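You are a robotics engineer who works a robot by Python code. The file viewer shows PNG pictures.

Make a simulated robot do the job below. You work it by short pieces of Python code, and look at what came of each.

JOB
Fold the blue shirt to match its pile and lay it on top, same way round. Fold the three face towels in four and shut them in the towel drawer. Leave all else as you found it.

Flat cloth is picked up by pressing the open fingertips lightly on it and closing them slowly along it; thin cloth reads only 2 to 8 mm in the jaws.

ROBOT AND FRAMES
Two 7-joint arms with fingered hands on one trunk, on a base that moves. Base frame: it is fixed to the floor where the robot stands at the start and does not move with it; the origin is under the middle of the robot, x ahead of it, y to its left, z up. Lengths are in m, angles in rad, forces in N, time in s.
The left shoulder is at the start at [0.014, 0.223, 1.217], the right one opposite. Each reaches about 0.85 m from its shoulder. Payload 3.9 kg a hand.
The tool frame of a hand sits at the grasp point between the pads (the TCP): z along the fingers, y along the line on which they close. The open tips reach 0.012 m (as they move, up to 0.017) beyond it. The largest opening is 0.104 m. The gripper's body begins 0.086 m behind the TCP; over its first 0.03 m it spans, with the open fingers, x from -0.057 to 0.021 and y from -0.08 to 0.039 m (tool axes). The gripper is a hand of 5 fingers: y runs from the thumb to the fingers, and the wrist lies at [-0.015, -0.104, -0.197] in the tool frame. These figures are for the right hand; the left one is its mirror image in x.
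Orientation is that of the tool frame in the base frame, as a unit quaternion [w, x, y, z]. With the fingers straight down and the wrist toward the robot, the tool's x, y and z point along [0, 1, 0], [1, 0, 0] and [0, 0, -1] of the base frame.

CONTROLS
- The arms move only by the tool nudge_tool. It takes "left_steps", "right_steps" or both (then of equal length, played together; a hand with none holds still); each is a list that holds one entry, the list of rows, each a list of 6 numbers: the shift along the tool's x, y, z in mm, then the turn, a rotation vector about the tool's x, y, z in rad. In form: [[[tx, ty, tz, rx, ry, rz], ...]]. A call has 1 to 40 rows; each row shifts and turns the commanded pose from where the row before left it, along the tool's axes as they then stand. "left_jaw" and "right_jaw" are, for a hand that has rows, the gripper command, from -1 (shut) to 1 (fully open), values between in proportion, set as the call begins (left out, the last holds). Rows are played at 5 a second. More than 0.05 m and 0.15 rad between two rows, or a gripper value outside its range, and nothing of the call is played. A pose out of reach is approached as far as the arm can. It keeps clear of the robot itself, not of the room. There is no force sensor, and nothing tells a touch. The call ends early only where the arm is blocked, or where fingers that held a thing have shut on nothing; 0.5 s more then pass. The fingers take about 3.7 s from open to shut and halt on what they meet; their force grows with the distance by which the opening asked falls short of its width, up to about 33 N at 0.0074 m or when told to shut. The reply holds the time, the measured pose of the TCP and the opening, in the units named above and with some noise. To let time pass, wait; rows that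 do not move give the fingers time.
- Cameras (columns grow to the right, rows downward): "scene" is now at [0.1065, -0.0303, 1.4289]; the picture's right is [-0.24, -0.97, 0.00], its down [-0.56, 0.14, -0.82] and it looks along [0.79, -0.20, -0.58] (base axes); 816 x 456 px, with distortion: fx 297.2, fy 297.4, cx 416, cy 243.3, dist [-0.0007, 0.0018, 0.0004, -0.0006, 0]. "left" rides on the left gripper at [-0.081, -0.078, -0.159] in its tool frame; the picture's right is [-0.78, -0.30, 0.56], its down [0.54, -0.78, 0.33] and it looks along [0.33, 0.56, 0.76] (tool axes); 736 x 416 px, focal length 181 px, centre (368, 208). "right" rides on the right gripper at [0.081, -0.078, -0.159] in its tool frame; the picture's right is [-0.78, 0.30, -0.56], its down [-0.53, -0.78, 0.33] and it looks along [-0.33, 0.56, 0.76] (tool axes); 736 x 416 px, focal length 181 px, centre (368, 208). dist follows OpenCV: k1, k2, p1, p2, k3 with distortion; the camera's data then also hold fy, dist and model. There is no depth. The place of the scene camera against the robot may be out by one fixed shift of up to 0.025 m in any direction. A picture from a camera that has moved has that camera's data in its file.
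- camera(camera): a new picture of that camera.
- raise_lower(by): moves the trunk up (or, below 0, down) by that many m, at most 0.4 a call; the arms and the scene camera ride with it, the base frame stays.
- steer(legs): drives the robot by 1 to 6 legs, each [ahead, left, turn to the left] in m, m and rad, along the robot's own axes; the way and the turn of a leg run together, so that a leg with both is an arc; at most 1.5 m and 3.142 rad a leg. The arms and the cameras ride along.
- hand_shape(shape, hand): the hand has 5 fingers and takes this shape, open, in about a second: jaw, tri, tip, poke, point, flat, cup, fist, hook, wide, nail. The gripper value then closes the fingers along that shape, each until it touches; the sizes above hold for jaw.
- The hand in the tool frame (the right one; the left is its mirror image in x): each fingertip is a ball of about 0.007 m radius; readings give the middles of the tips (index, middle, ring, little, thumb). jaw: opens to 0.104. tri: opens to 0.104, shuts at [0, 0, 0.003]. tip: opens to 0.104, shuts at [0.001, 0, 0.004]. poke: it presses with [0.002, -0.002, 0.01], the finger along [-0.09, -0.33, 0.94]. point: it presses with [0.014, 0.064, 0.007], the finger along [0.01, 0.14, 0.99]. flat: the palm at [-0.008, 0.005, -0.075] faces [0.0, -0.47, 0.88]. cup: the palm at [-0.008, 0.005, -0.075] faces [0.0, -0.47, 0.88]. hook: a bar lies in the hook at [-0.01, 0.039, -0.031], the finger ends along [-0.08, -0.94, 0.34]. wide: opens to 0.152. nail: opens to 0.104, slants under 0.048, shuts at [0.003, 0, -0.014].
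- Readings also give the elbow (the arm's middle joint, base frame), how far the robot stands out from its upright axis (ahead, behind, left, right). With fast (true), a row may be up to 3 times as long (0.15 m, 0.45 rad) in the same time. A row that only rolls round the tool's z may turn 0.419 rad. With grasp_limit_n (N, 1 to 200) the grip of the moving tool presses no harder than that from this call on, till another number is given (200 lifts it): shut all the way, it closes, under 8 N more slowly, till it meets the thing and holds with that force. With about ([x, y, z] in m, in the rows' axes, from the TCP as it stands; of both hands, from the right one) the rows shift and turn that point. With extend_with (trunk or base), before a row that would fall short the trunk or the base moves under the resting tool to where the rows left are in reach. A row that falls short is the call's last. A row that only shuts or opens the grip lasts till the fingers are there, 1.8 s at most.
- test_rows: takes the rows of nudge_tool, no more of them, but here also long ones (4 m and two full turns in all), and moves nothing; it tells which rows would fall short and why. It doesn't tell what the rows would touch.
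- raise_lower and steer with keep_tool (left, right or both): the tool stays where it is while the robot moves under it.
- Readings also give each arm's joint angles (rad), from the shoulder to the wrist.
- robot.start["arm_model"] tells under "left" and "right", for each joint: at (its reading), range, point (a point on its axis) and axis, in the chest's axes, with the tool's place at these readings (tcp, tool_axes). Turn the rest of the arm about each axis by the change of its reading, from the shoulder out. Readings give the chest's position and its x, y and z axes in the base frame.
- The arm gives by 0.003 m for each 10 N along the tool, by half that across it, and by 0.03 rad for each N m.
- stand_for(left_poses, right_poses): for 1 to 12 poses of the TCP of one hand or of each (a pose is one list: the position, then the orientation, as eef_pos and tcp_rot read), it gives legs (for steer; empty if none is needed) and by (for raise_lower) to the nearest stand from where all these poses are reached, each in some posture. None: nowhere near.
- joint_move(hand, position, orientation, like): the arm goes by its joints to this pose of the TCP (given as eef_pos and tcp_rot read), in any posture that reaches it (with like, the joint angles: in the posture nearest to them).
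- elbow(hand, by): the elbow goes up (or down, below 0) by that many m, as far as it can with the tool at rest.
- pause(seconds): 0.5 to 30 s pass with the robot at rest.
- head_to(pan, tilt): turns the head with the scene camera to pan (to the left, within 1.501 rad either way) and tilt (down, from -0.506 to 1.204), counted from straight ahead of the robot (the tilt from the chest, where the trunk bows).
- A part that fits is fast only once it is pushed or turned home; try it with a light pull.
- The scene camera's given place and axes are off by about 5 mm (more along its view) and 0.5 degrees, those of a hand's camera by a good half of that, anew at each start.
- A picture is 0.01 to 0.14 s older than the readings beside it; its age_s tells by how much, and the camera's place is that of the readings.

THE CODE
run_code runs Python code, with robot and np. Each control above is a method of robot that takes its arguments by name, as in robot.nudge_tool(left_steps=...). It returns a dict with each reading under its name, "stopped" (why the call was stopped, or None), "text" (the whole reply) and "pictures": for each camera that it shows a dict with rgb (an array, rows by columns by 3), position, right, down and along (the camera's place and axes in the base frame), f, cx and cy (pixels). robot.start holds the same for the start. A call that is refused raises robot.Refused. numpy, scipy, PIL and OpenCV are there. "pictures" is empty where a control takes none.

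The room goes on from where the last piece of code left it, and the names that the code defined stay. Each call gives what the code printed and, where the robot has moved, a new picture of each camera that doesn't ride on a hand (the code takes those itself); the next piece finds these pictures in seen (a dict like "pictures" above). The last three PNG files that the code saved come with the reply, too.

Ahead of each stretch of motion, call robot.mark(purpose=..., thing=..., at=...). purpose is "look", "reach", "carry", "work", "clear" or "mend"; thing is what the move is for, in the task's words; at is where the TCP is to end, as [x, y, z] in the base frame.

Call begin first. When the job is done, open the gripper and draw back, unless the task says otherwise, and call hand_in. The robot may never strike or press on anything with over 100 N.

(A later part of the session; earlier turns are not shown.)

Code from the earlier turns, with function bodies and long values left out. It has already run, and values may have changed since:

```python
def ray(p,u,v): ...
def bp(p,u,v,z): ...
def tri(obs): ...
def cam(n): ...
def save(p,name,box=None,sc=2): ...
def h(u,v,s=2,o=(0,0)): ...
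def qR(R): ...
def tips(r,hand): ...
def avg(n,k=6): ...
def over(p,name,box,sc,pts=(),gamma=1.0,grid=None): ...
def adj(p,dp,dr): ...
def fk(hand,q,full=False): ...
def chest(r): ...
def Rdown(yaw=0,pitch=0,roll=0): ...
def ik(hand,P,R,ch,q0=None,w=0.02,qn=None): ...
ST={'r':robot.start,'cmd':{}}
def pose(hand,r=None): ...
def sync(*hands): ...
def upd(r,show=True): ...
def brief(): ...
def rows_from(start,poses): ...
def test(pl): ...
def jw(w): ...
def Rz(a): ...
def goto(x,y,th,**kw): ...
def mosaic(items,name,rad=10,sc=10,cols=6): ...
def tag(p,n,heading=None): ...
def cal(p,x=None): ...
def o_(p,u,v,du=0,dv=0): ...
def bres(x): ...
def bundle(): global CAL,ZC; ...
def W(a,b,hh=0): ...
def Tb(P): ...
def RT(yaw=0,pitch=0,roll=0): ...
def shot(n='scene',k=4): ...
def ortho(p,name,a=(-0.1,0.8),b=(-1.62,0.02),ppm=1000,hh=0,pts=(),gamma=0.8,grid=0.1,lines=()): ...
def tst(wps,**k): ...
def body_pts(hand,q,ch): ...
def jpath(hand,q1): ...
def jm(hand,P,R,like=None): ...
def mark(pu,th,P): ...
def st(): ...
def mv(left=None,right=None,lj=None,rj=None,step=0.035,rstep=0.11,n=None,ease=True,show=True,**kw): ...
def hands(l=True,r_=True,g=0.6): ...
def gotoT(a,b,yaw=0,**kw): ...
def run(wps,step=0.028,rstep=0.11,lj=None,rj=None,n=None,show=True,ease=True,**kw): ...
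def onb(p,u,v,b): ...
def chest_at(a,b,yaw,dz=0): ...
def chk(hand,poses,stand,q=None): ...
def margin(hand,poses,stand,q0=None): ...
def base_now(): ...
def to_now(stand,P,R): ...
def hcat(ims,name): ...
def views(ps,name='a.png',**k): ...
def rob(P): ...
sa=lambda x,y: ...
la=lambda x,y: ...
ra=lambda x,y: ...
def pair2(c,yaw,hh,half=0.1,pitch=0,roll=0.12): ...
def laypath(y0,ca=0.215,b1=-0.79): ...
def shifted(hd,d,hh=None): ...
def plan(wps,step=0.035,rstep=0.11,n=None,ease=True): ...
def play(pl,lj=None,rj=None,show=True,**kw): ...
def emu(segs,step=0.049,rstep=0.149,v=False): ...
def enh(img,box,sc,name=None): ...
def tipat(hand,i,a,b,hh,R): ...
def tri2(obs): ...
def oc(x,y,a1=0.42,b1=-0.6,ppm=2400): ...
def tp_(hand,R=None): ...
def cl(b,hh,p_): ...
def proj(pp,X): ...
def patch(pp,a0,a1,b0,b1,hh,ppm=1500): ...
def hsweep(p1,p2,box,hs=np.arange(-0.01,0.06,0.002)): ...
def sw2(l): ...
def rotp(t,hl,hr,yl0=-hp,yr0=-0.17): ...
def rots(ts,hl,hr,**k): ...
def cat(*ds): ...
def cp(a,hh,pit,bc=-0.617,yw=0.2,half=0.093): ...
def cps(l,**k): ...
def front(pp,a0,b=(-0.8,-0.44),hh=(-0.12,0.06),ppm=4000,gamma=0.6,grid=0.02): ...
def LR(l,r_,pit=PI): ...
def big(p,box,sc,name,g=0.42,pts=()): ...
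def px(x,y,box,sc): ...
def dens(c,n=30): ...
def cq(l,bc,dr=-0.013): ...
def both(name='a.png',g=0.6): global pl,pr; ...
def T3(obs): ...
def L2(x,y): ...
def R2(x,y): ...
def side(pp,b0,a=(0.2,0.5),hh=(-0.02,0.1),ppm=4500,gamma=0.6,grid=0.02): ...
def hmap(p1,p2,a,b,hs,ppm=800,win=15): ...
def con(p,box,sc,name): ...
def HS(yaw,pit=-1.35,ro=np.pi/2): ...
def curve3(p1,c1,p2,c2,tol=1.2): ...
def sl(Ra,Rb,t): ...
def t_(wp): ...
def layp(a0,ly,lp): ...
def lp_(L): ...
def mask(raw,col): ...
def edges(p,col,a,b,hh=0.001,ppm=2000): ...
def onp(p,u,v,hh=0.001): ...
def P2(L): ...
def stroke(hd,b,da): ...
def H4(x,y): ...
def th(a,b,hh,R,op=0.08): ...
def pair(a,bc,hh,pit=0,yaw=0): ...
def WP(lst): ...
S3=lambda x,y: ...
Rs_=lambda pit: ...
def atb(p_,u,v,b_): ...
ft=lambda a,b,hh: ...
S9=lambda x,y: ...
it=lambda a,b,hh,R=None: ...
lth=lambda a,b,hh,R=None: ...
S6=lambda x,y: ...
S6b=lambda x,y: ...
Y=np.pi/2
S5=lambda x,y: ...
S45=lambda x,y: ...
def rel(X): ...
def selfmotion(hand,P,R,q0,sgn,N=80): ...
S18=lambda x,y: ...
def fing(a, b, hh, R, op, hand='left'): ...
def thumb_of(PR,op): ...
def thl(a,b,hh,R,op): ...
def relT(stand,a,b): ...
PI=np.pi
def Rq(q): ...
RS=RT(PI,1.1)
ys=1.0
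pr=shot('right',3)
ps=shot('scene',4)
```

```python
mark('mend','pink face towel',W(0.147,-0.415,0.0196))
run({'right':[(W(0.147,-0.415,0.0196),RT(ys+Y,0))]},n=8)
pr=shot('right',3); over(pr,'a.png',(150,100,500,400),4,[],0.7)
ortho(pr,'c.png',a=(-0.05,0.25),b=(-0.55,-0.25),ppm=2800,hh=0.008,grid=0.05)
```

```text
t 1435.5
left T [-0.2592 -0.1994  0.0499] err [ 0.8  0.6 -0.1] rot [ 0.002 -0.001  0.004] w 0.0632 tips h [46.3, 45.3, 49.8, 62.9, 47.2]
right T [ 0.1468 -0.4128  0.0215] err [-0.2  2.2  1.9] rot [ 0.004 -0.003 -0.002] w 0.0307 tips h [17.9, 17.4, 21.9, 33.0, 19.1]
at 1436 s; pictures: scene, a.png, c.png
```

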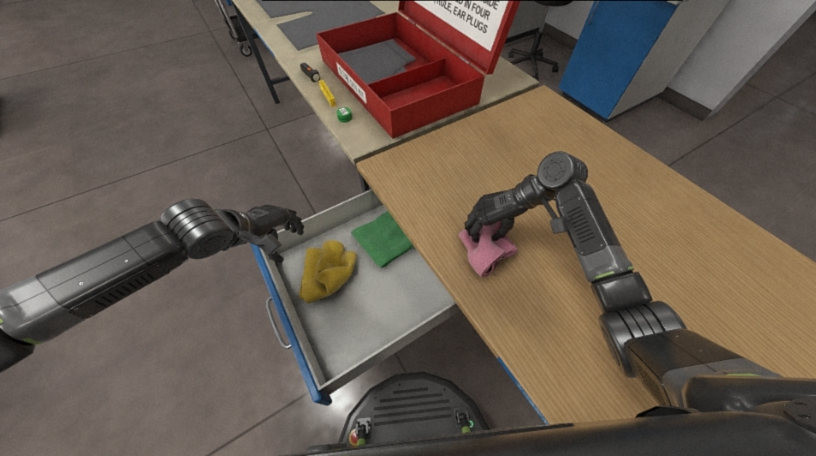

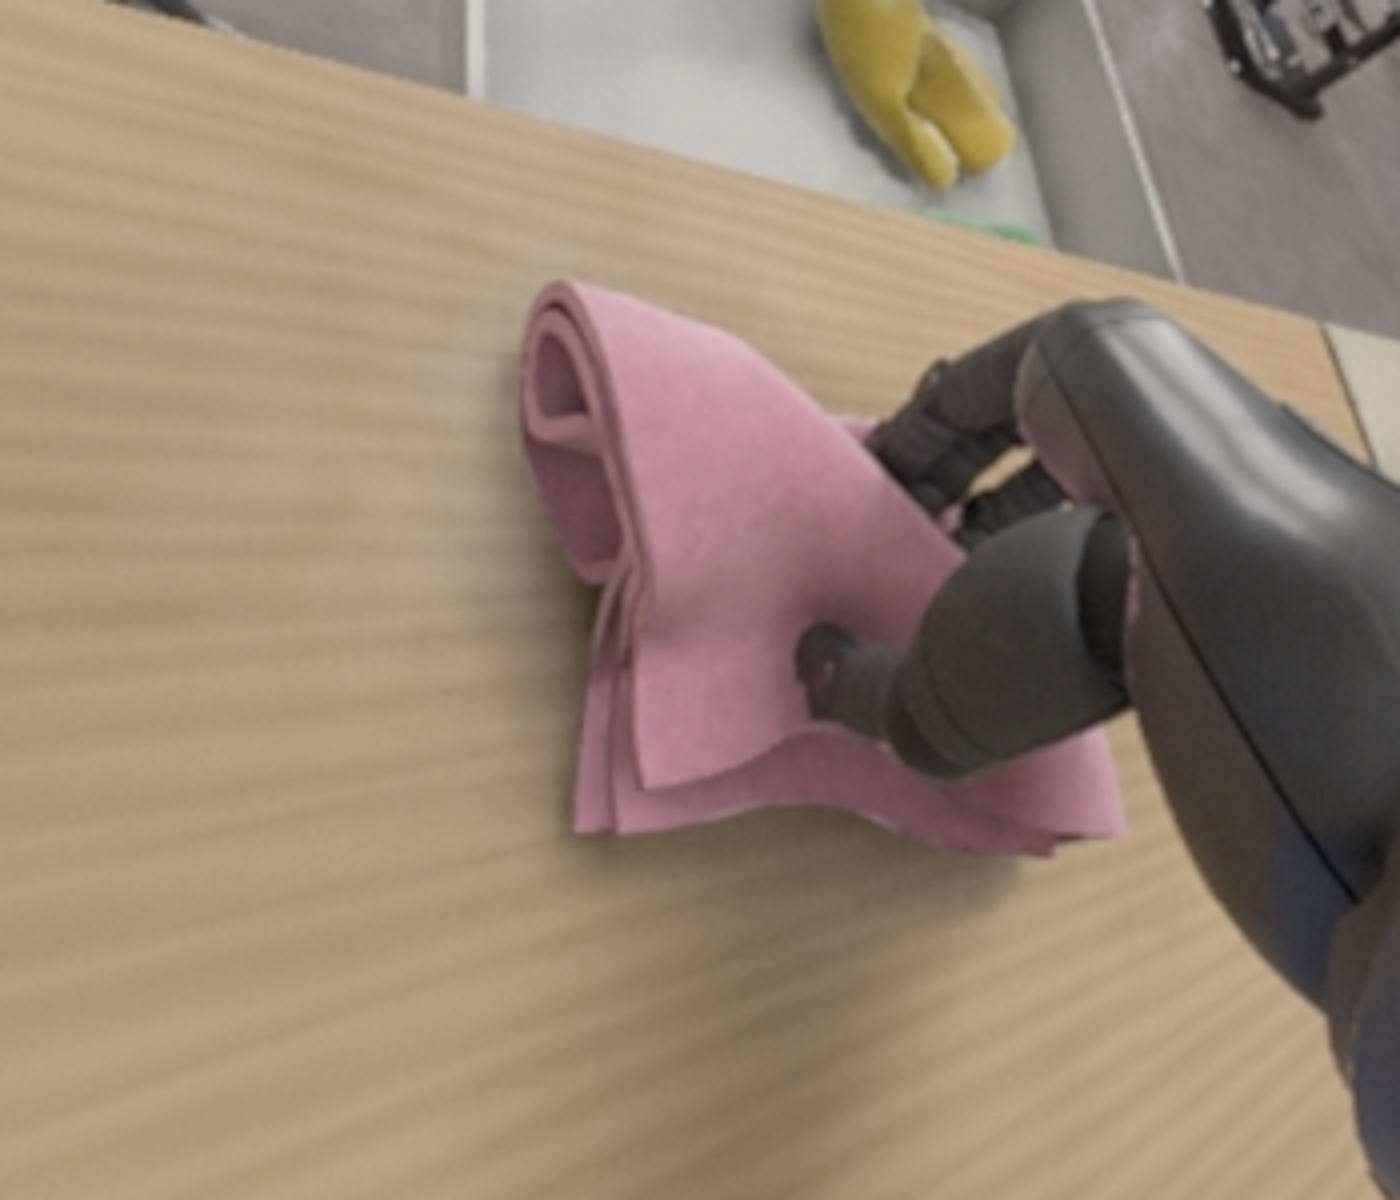

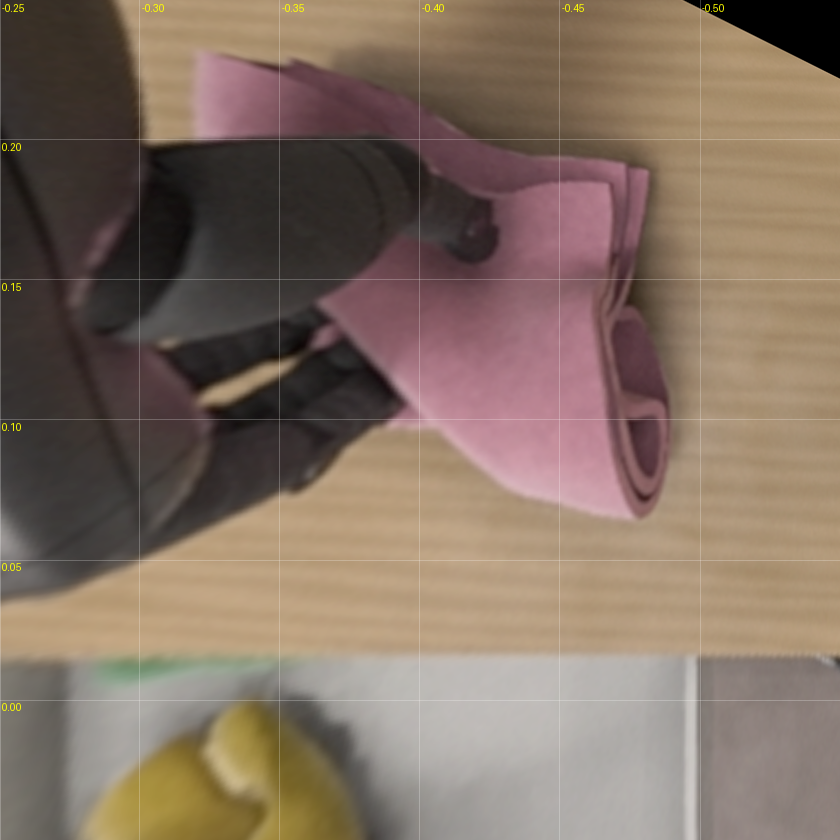

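```python
run({'right':[(W(0.147,-0.415,0.0209),RT(ys+Y,0))]},n=8,rj=0.068)
pr=shot('right',3); over(pr,'a.png',(150,100,500,400),4,[],0.7)
ortho(pr,'c.png',a=(-0.05,0.25),b=(-0.55,-0.25),ppm=2800,hh=0.008,grid=0.05)
```

```text
t 1438.2
left T [-0.2592 -0.1993  0.0498] err [ 0.8  0.7 -0.2] rot [0.    0.    0.004] w 0.0632 tips h [46.1, 45.1, 49.6, 62.7, 47.2]
right T [ 0.1473 -0.4131  0.0224] err [0.3 1.9 1.5] rot [ 0.002 -0.004 -0.002] w 0.0413 tips h [19.4, 17.8, 22.9, 34.8, 20.0]
at 1438 s; pictures: scene, a.png, c.png
```

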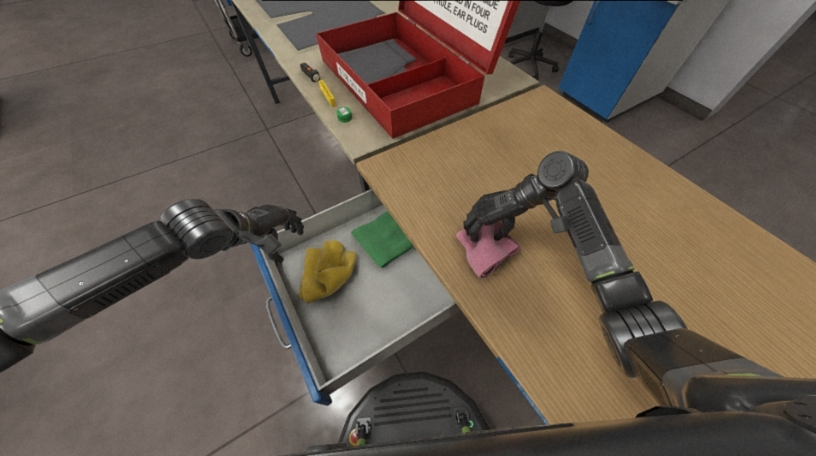

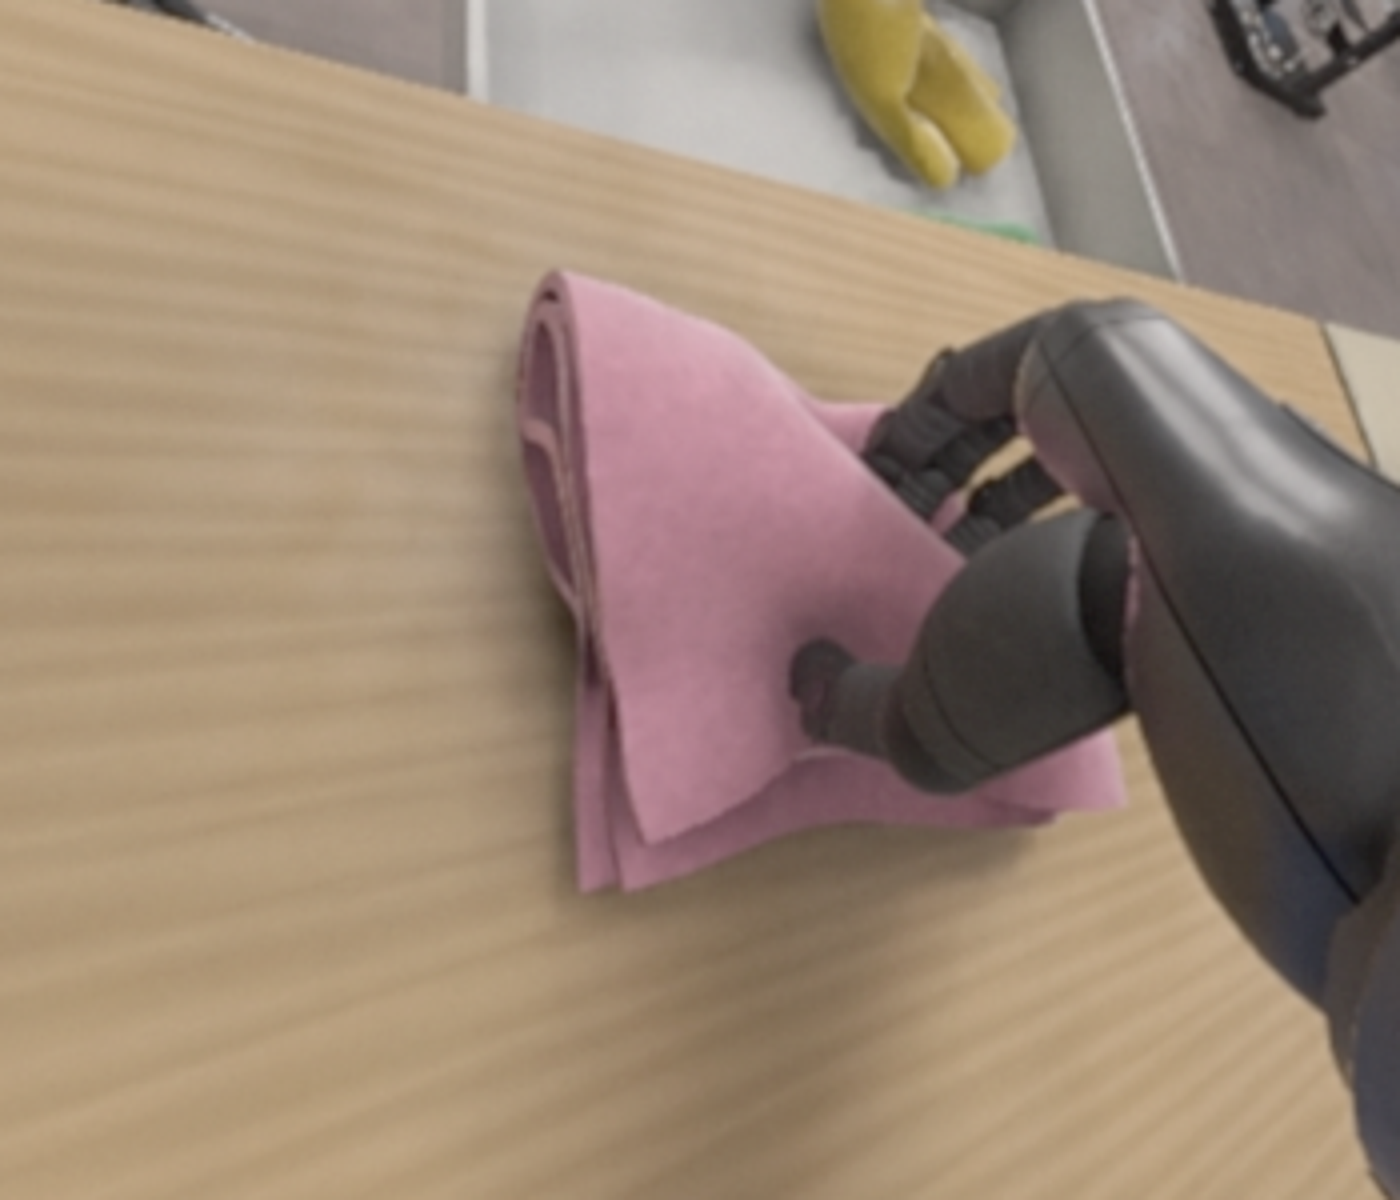

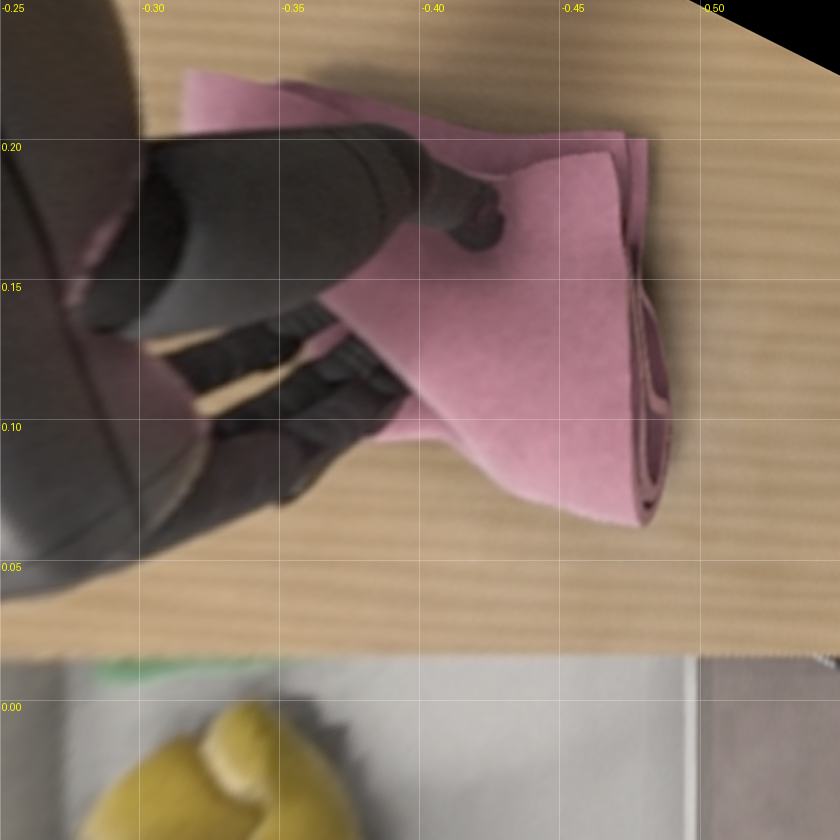

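```python
run({'right':[(W(0.147,-0.415,0.0245),RT(ys+Y,0))]},n=7,rj=0.075,ease=False)
pr=shot('right',2); over(pr,'b.png',(150,100,500,400),3,[],0.7)
run({'right':[(W(0.147,-0.415,0.055),RT(ys+Y,0))]},n=3)
pr=shot('right',3); over(pr,'a.png',(150,100,500,400),4,[],0.7)
ortho(pr,'c.png',a=(-0.05,0.25),b=(-0.55,-0.25),ppm=2800,hh=0.008,grid=0.05)
```

```text
t 1441.5
left T [-0.2589 -0.1992  0.0498] err [ 1.1  0.8 -0.2] rot [0.    0.    0.004] w 0.0632 tips h [46.1, 45.1, 49.6, 62.7, 47.2]
right T [ 0.147  -0.4149  0.026 ] err [0.  0.1 1.5] rot [ 0.    -0.004 -0.002] w 0.0455 tips h [22.0, 21.9, 24.7, 38.5, 23.0]
t 1442.6
left T [-0.2589 -0.1992  0.0497] err [ 1.1  0.8 -0.3] rot [0.    0.    0.004] w 0.0632 tips h [46.0, 45.0, 49.5, 62.6, 47.1]
right T [ 0.1464 -0.4153  0.0564] err [-0.6 -0.3  1.4] rot [ 0.    -0.004 -0.002] w 0.0715 tips h [52.1, 52.8, 55.2, 69.9, 53.3]
at 1443 s; pictures: scene, b.png, a.png, c.png
```

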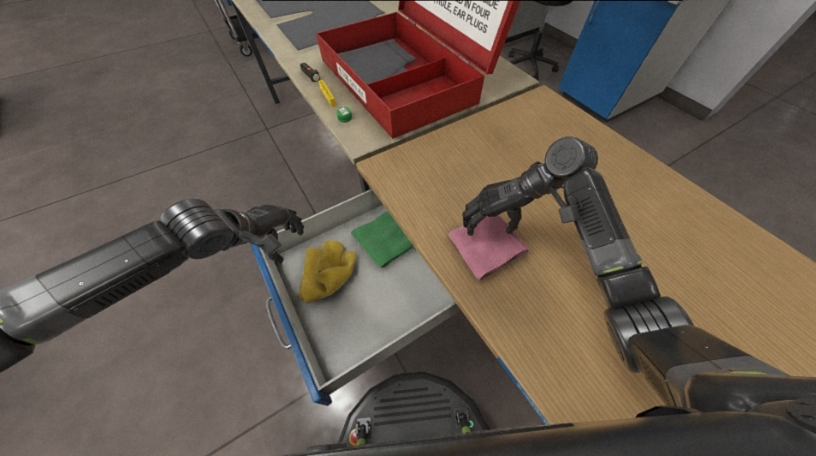

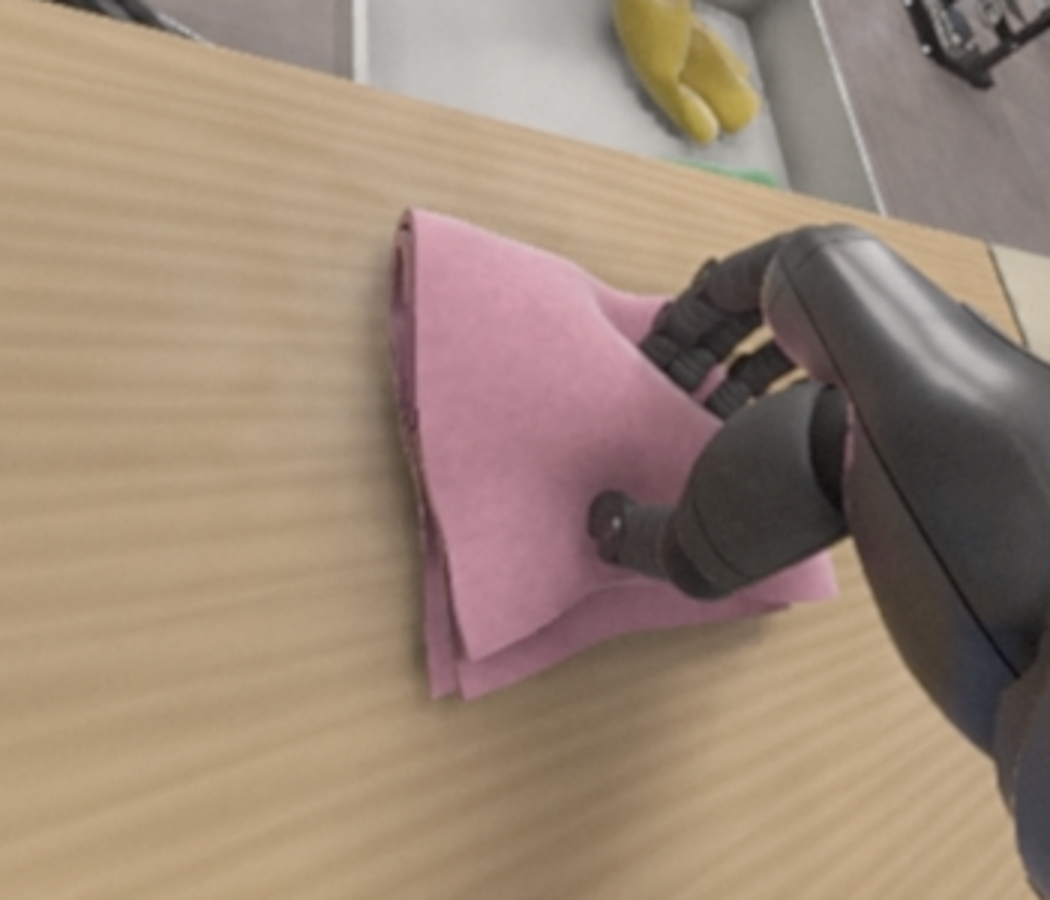

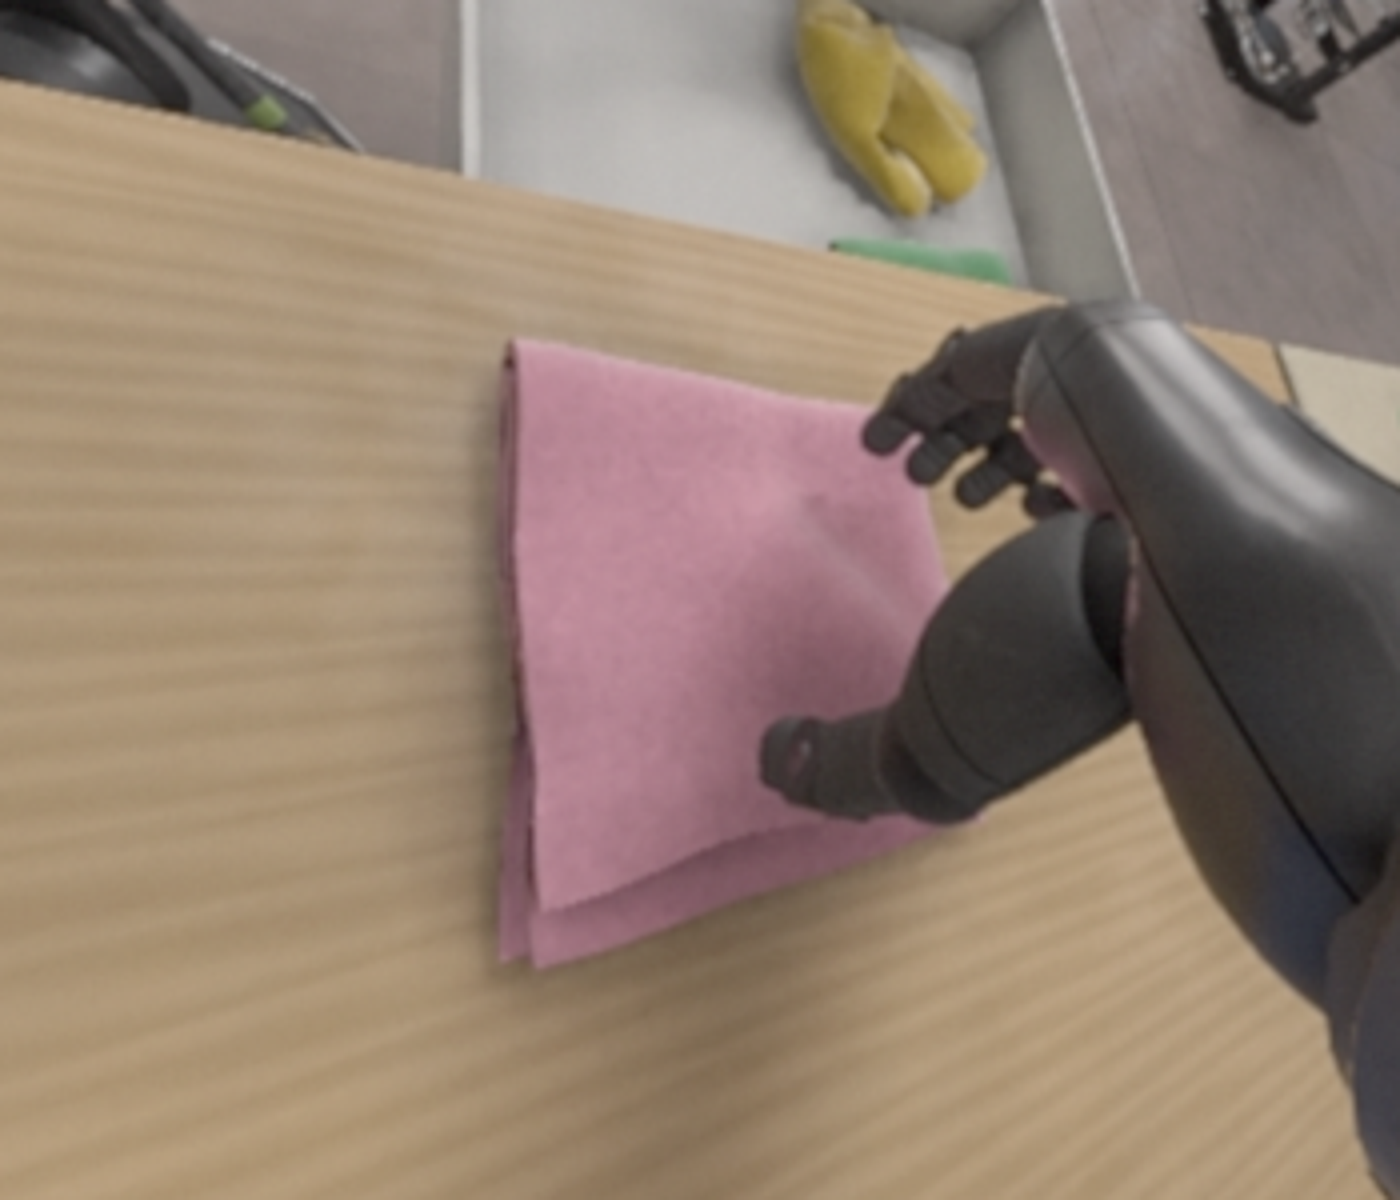

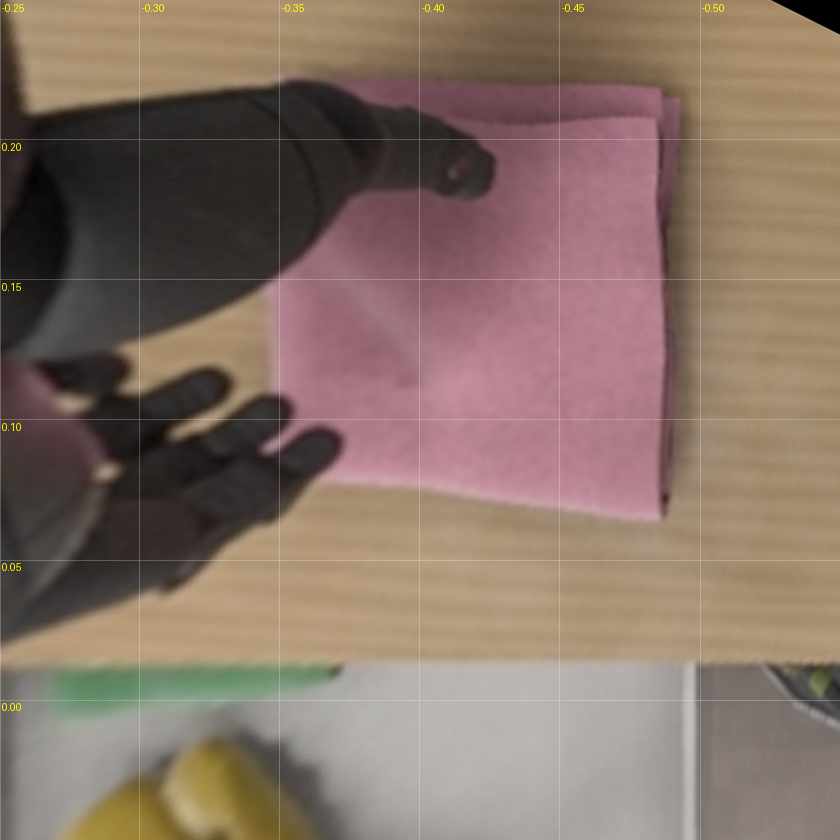

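```python
mark('reach','pink face towel',W(0.14,-0.42,0.0192))
run({'right':[(W(0.14,-0.42,0.045),RT(2.65,0))]},n=11,rj=0.002)
run({'right':[(W(0.14,-0.42,0.0188),RT(2.65,0))]},n=4)
mark('carry','pink face towel',W(0.025,-0.395,0.019))
run({'right':[(W(0.10,-0.402,0.0188),RT(2.68,0)),(W(0.025,-0.396,0.0188),RT(2.70,0))]},step=0.015)
pr=shot('right',3); over(pr,'a.png',(150,100,500,400),4,[],0.7)
ortho(pr,'c.png',a=(-0.1,0.2),b=(-0.55,-0.25),ppm=2800,hh=0.008,grid=0.05)
```

```text
t 1445.4
left T [-0.2589 -0.1992  0.0498] err [ 1.1  0.8 -0.2] rot [0.    0.    0.004] w 0.0632 tips h [46.1, 45.1, 49.6, 62.7, 47.2]
right T [ 0.1391 -0.4195  0.0467] err [-0.9  0.5  1.7] rot [ 0.  0. -0.] w 0.0026 tips h [41.4, 43.1, 45.9, 58.4, 43.6]
t 1446.7
left T [-0.2588 -0.1999  0.0498] err [ 1.2  0.1 -0.2] rot [0.    0.    0.004] w 0.0632 tips h [46.1, 45.1, 49.6, 62.7, 47.2]
right T [ 0.1389 -0.4198  0.0206] err [-1.1  0.2  1.8] rot [ 0.  0. -0.] w 0.0 tips h [16.5, 17.7, 19.9, 32.5, 19.5]
t 1449.3
left T [-0.2591 -0.1998  0.0499] err [ 0.9  0.2 -0.1] rot [ 0.002 -0.001  0.004] w 0.0632 tips h [46.3, 45.3, 49.8, 62.9, 47.2]
right T [ 0.024  -0.3956  0.0206] err [-1.   0.4  1.8] rot [ 0.005 -0.004  0.001] w 0.0 tips h [16.5, 17.8, 20.1, 32.7, 19.5]
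at 1449 s; pictures: scene, a.png, c.png
```

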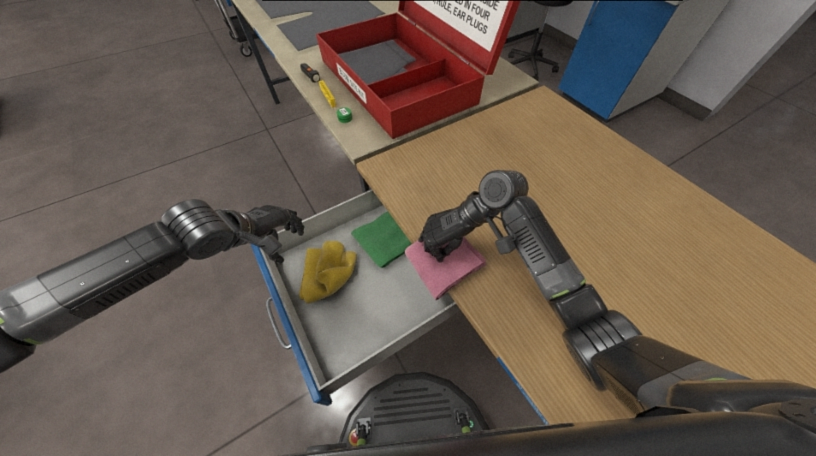

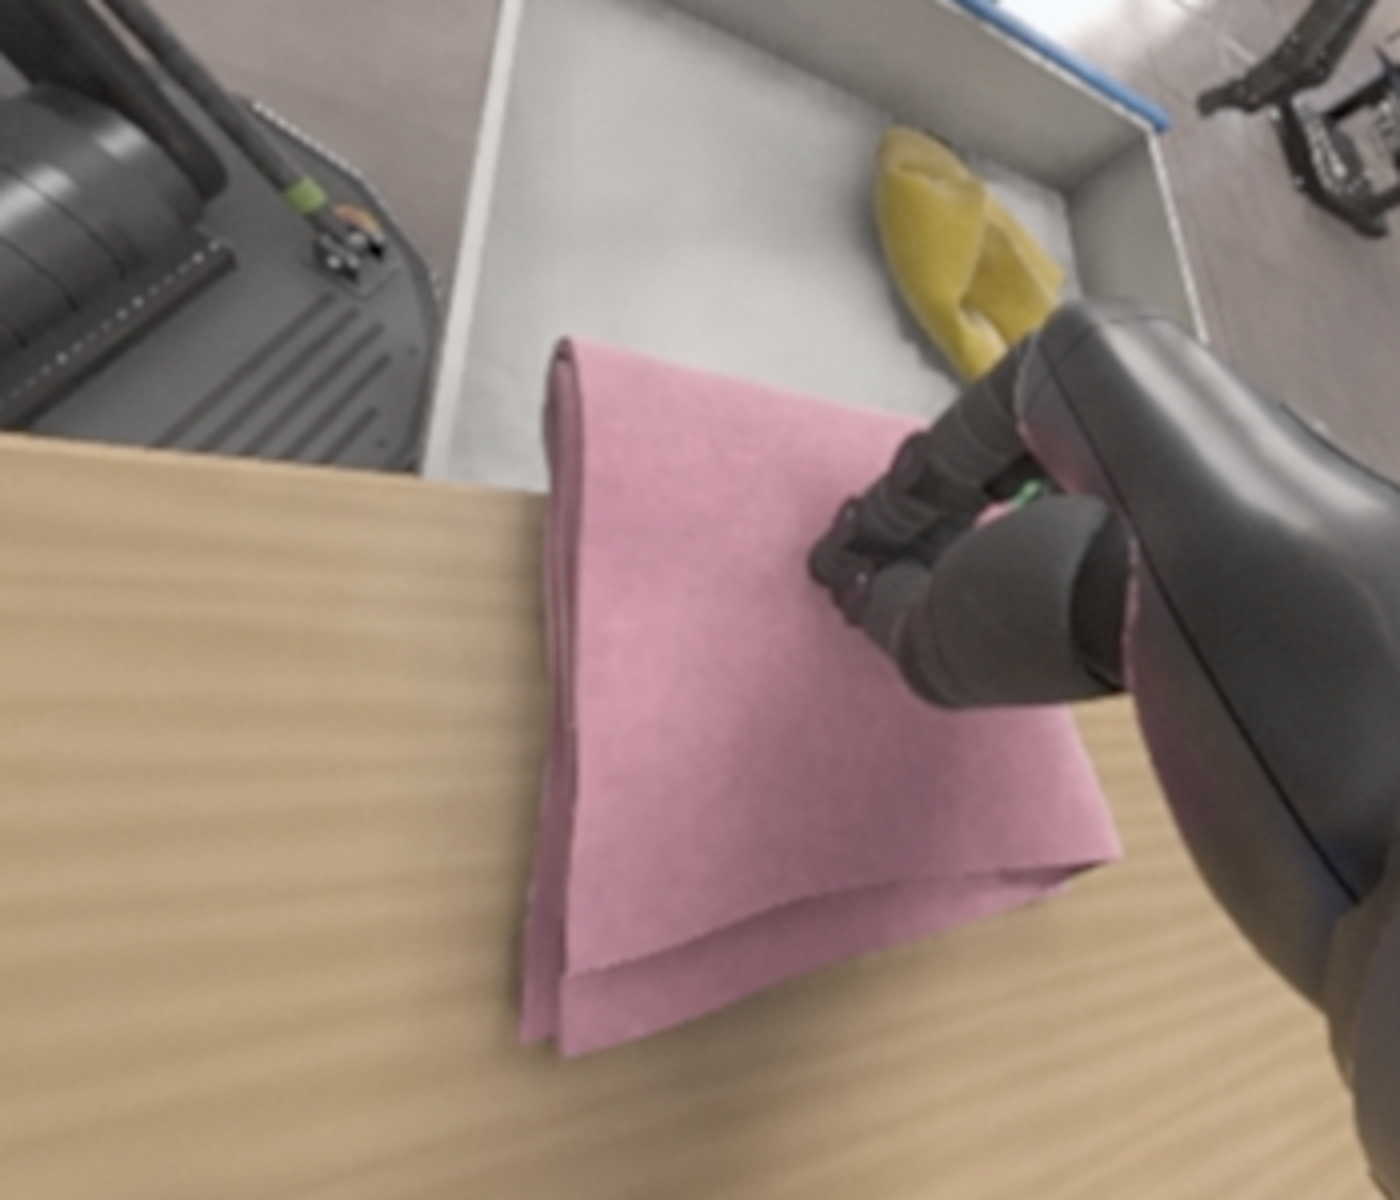

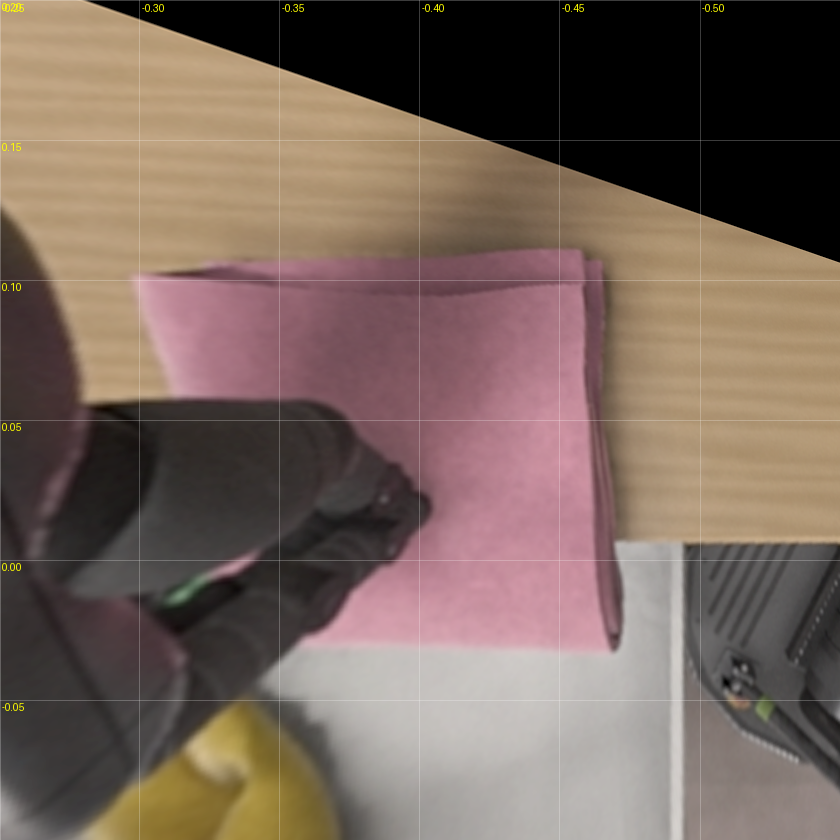

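```python
bq=-0.397
w=[(W(0.02,-0.396,0.05),RT(2.72,0)),(W(-0.05,-0.395,0.075),RT(2.95,0.45)),(W(-0.09,-0.395,0.04),RT(PI,0.95)),(W(-0.085,bq,0.005),RS)]
print(t_({'right':w}))
print(t_({'right':w+[(W(-0.06,-0.39,-0.068),RT(PI,1.05)),(W(-0.145,-0.38,-0.096),RT(PI,0.85)),(W(-0.197,-0.38,-0.094),RT(PI,0.45))]}))
```

```text
(15, 'every row is in reach')
(25, 'every row is in reach')
at 1449 s; pictures: scene
```

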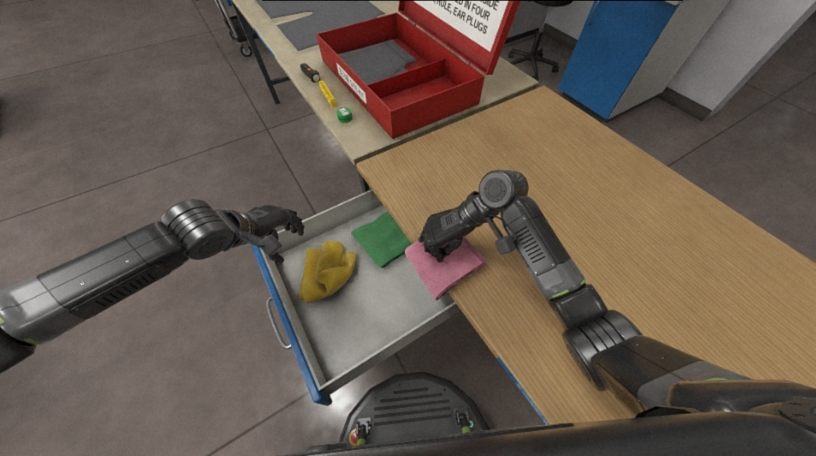

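```python
mark('reach','pink face towel',W(-0.085,bq,0.005))
run({'right':[(W(0.025,-0.396,0.04),RT(2.70,0))]},n=2,show=False)
run({'right':[(W(-0.04,-0.395,0.075),RT(2.92,0.4)),(W(-0.09,-0.395,0.045),RT(PI,0.95)),(W(-0.085,bq,0.005),RS)]},step=0.025,rstep=0.11,rj=0.075)
pr=shot('right',3); over(pr,'a.png',(150,100,500,400),4,[],0.7)
pl=shot('left',3); over(pl,'b.png',(400,0,736,220),4,[],0.7)
ps=shot('scene',4); over(ps,'c.png',(340,220,500,340),7,[],0.7)
```

```text
t 1453.5
left T [-0.259  -0.1997  0.0497] err [ 1.   0.3 -0.3] rot [0.    0.    0.004] w 0.0632 tips h [46.0, 45.0, 49.5, 62.6, 47.1]
right T [-0.086  -0.3969  0.0063] err [-1.   0.1  1.3] rot [ 0.001 -0.005 -0.001] w 0.0764 tips h [-34.4, -35.6, -34.3, -27.9, 45.7]
at 1454 s; pictures: scene, a.png, b.png, c.png
```

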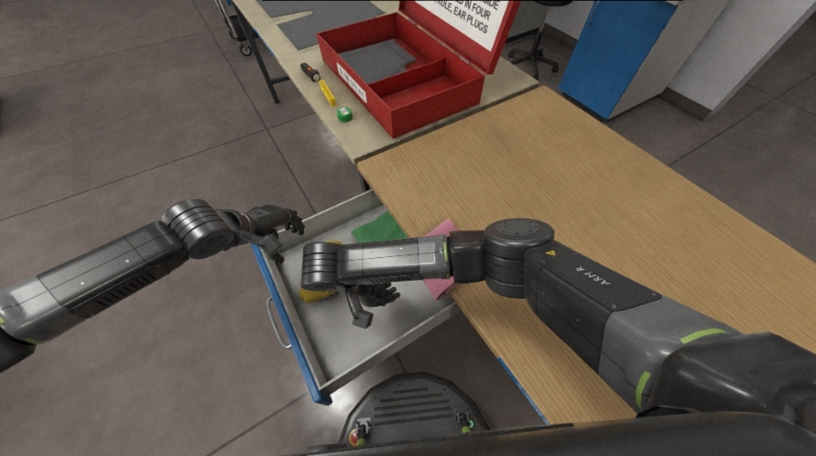

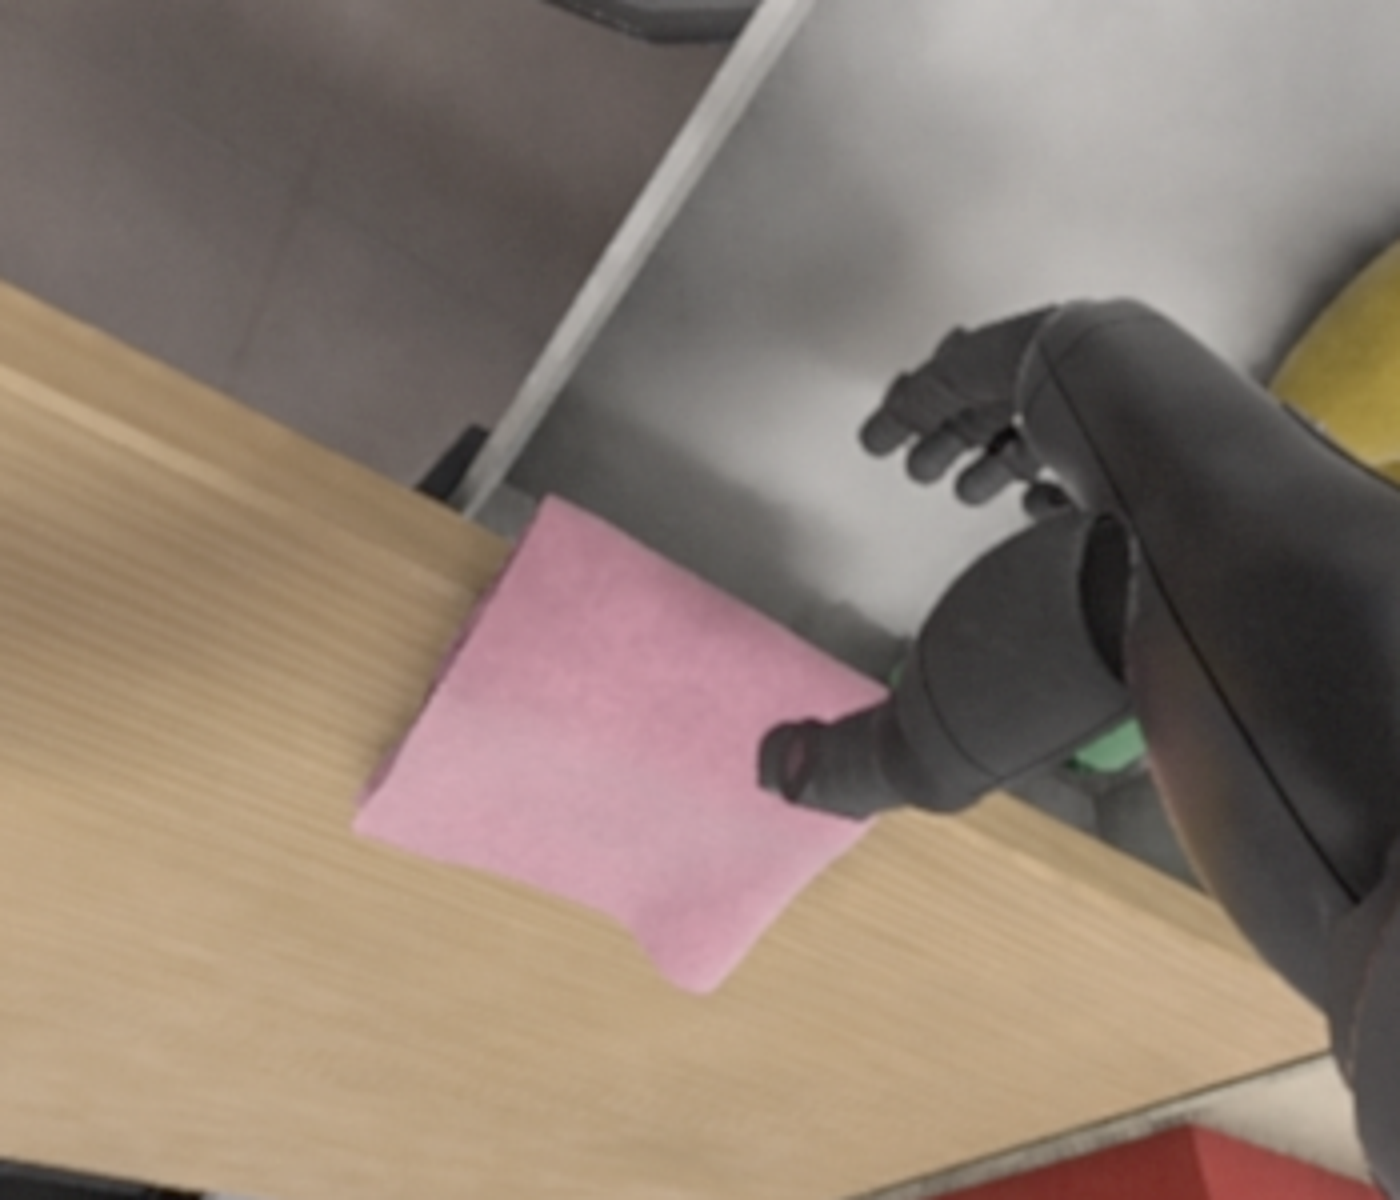

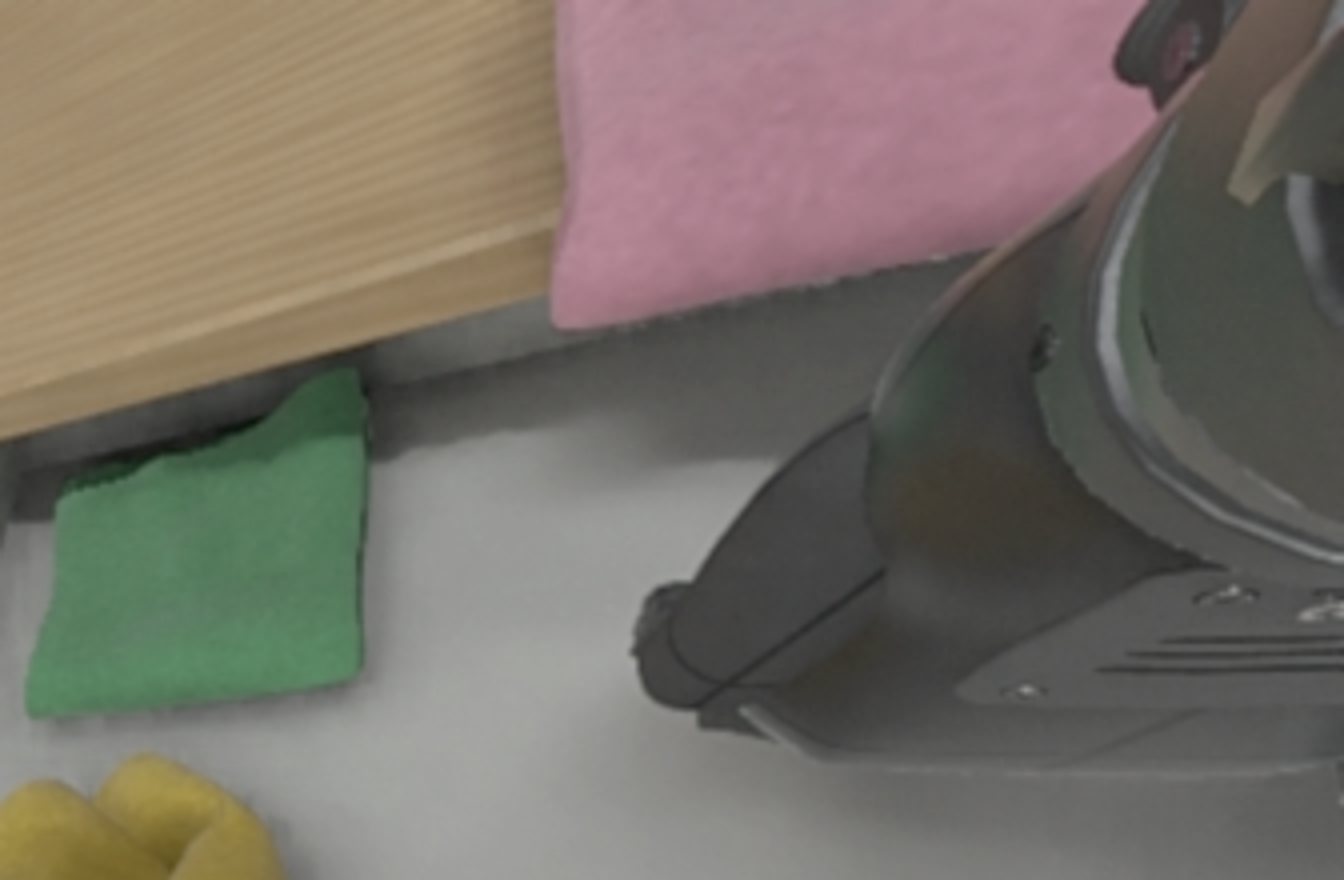

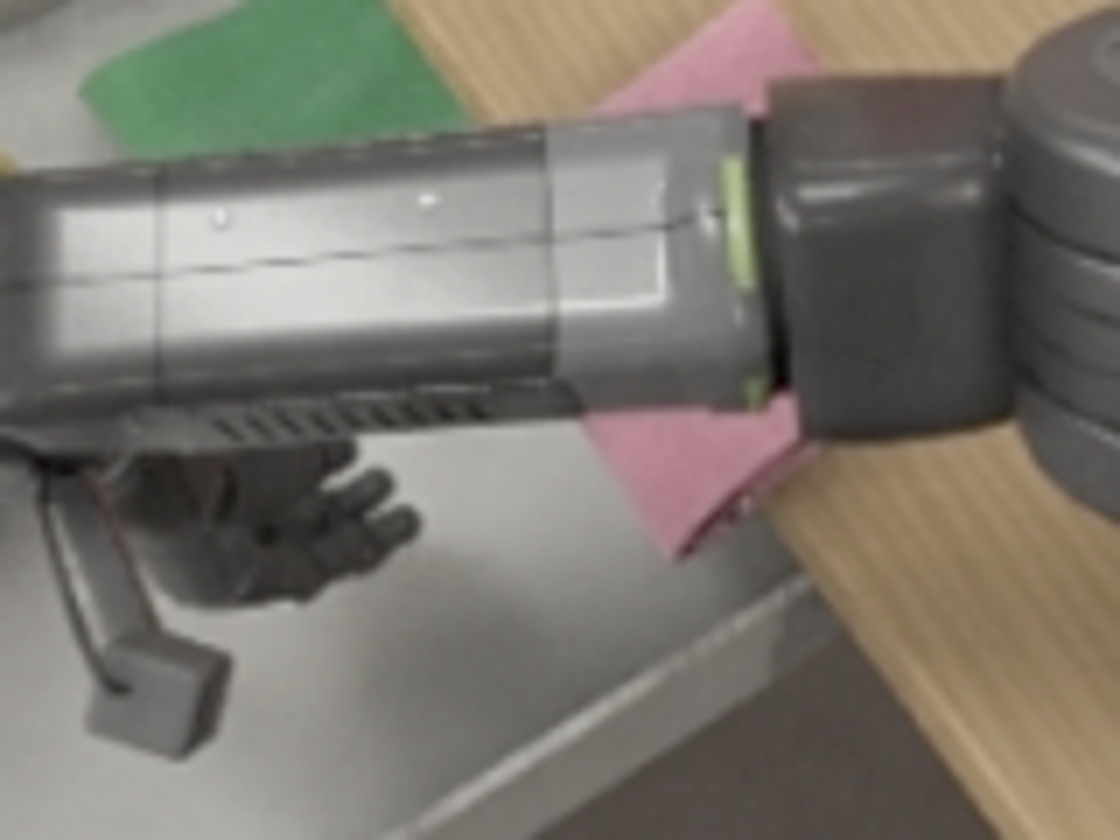

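```python
print(T3([(pr,150+548/4,100+492/4),(ps,340+677/7,220+560/7)]))
bq=-0.395
mark('reach','pink face towel',W(-0.012,bq,0.007))
run({'right':[fing(-0.065,bq,-0.044,RS,0.075),fing(-0.021,bq,-0.044,RS,0.075)]},n=6,show=False)
G1=fing(-0.0135,bq,-0.006,RS,0.011)
run({'right':[G1]},n=11,ease=False,rj=0.008)
print([Tb(x) for x in tips(ST['r'],'right')])
pr=shot('right',3); over(pr,'a.png',(150,100,500,400),4,[],0.7)
pl=shot('left',3); over(pl,'b.png',(400,0,736,220),4,[],0.7)
```

```text
(array([-0.029, -0.47 , -0.026]), [[-0.0, -0.0], [-0.0, -0.0]])
t 1457.7
left T [-0.2591 -0.1995  0.0497] err [ 0.9  0.5 -0.3] rot [0.    0.    0.004] w 0.0632 tips h [46.0, 45.0, 49.5, 62.6, 47.1]
right T [-0.0126 -0.3942  0.0089] err [-1.4  0.8  1.5] rot [ 0.    -0.002 -0.   ] w 0.0016 tips h [0.8, 1.0, 7.7, 12.7, 22.1]
[array([-0.0119, -0.4005,  0.0008]), array([-0.0121, -0.3827,  0.001 ]), array([-0.0137, -0.3657,  0.0077]), array([-0.0251, -0.3516,  0.0127]), array([-0.0013, -0.3951,  0.0221])]
at 1458 s; pictures: scene, a.png, b.png
```

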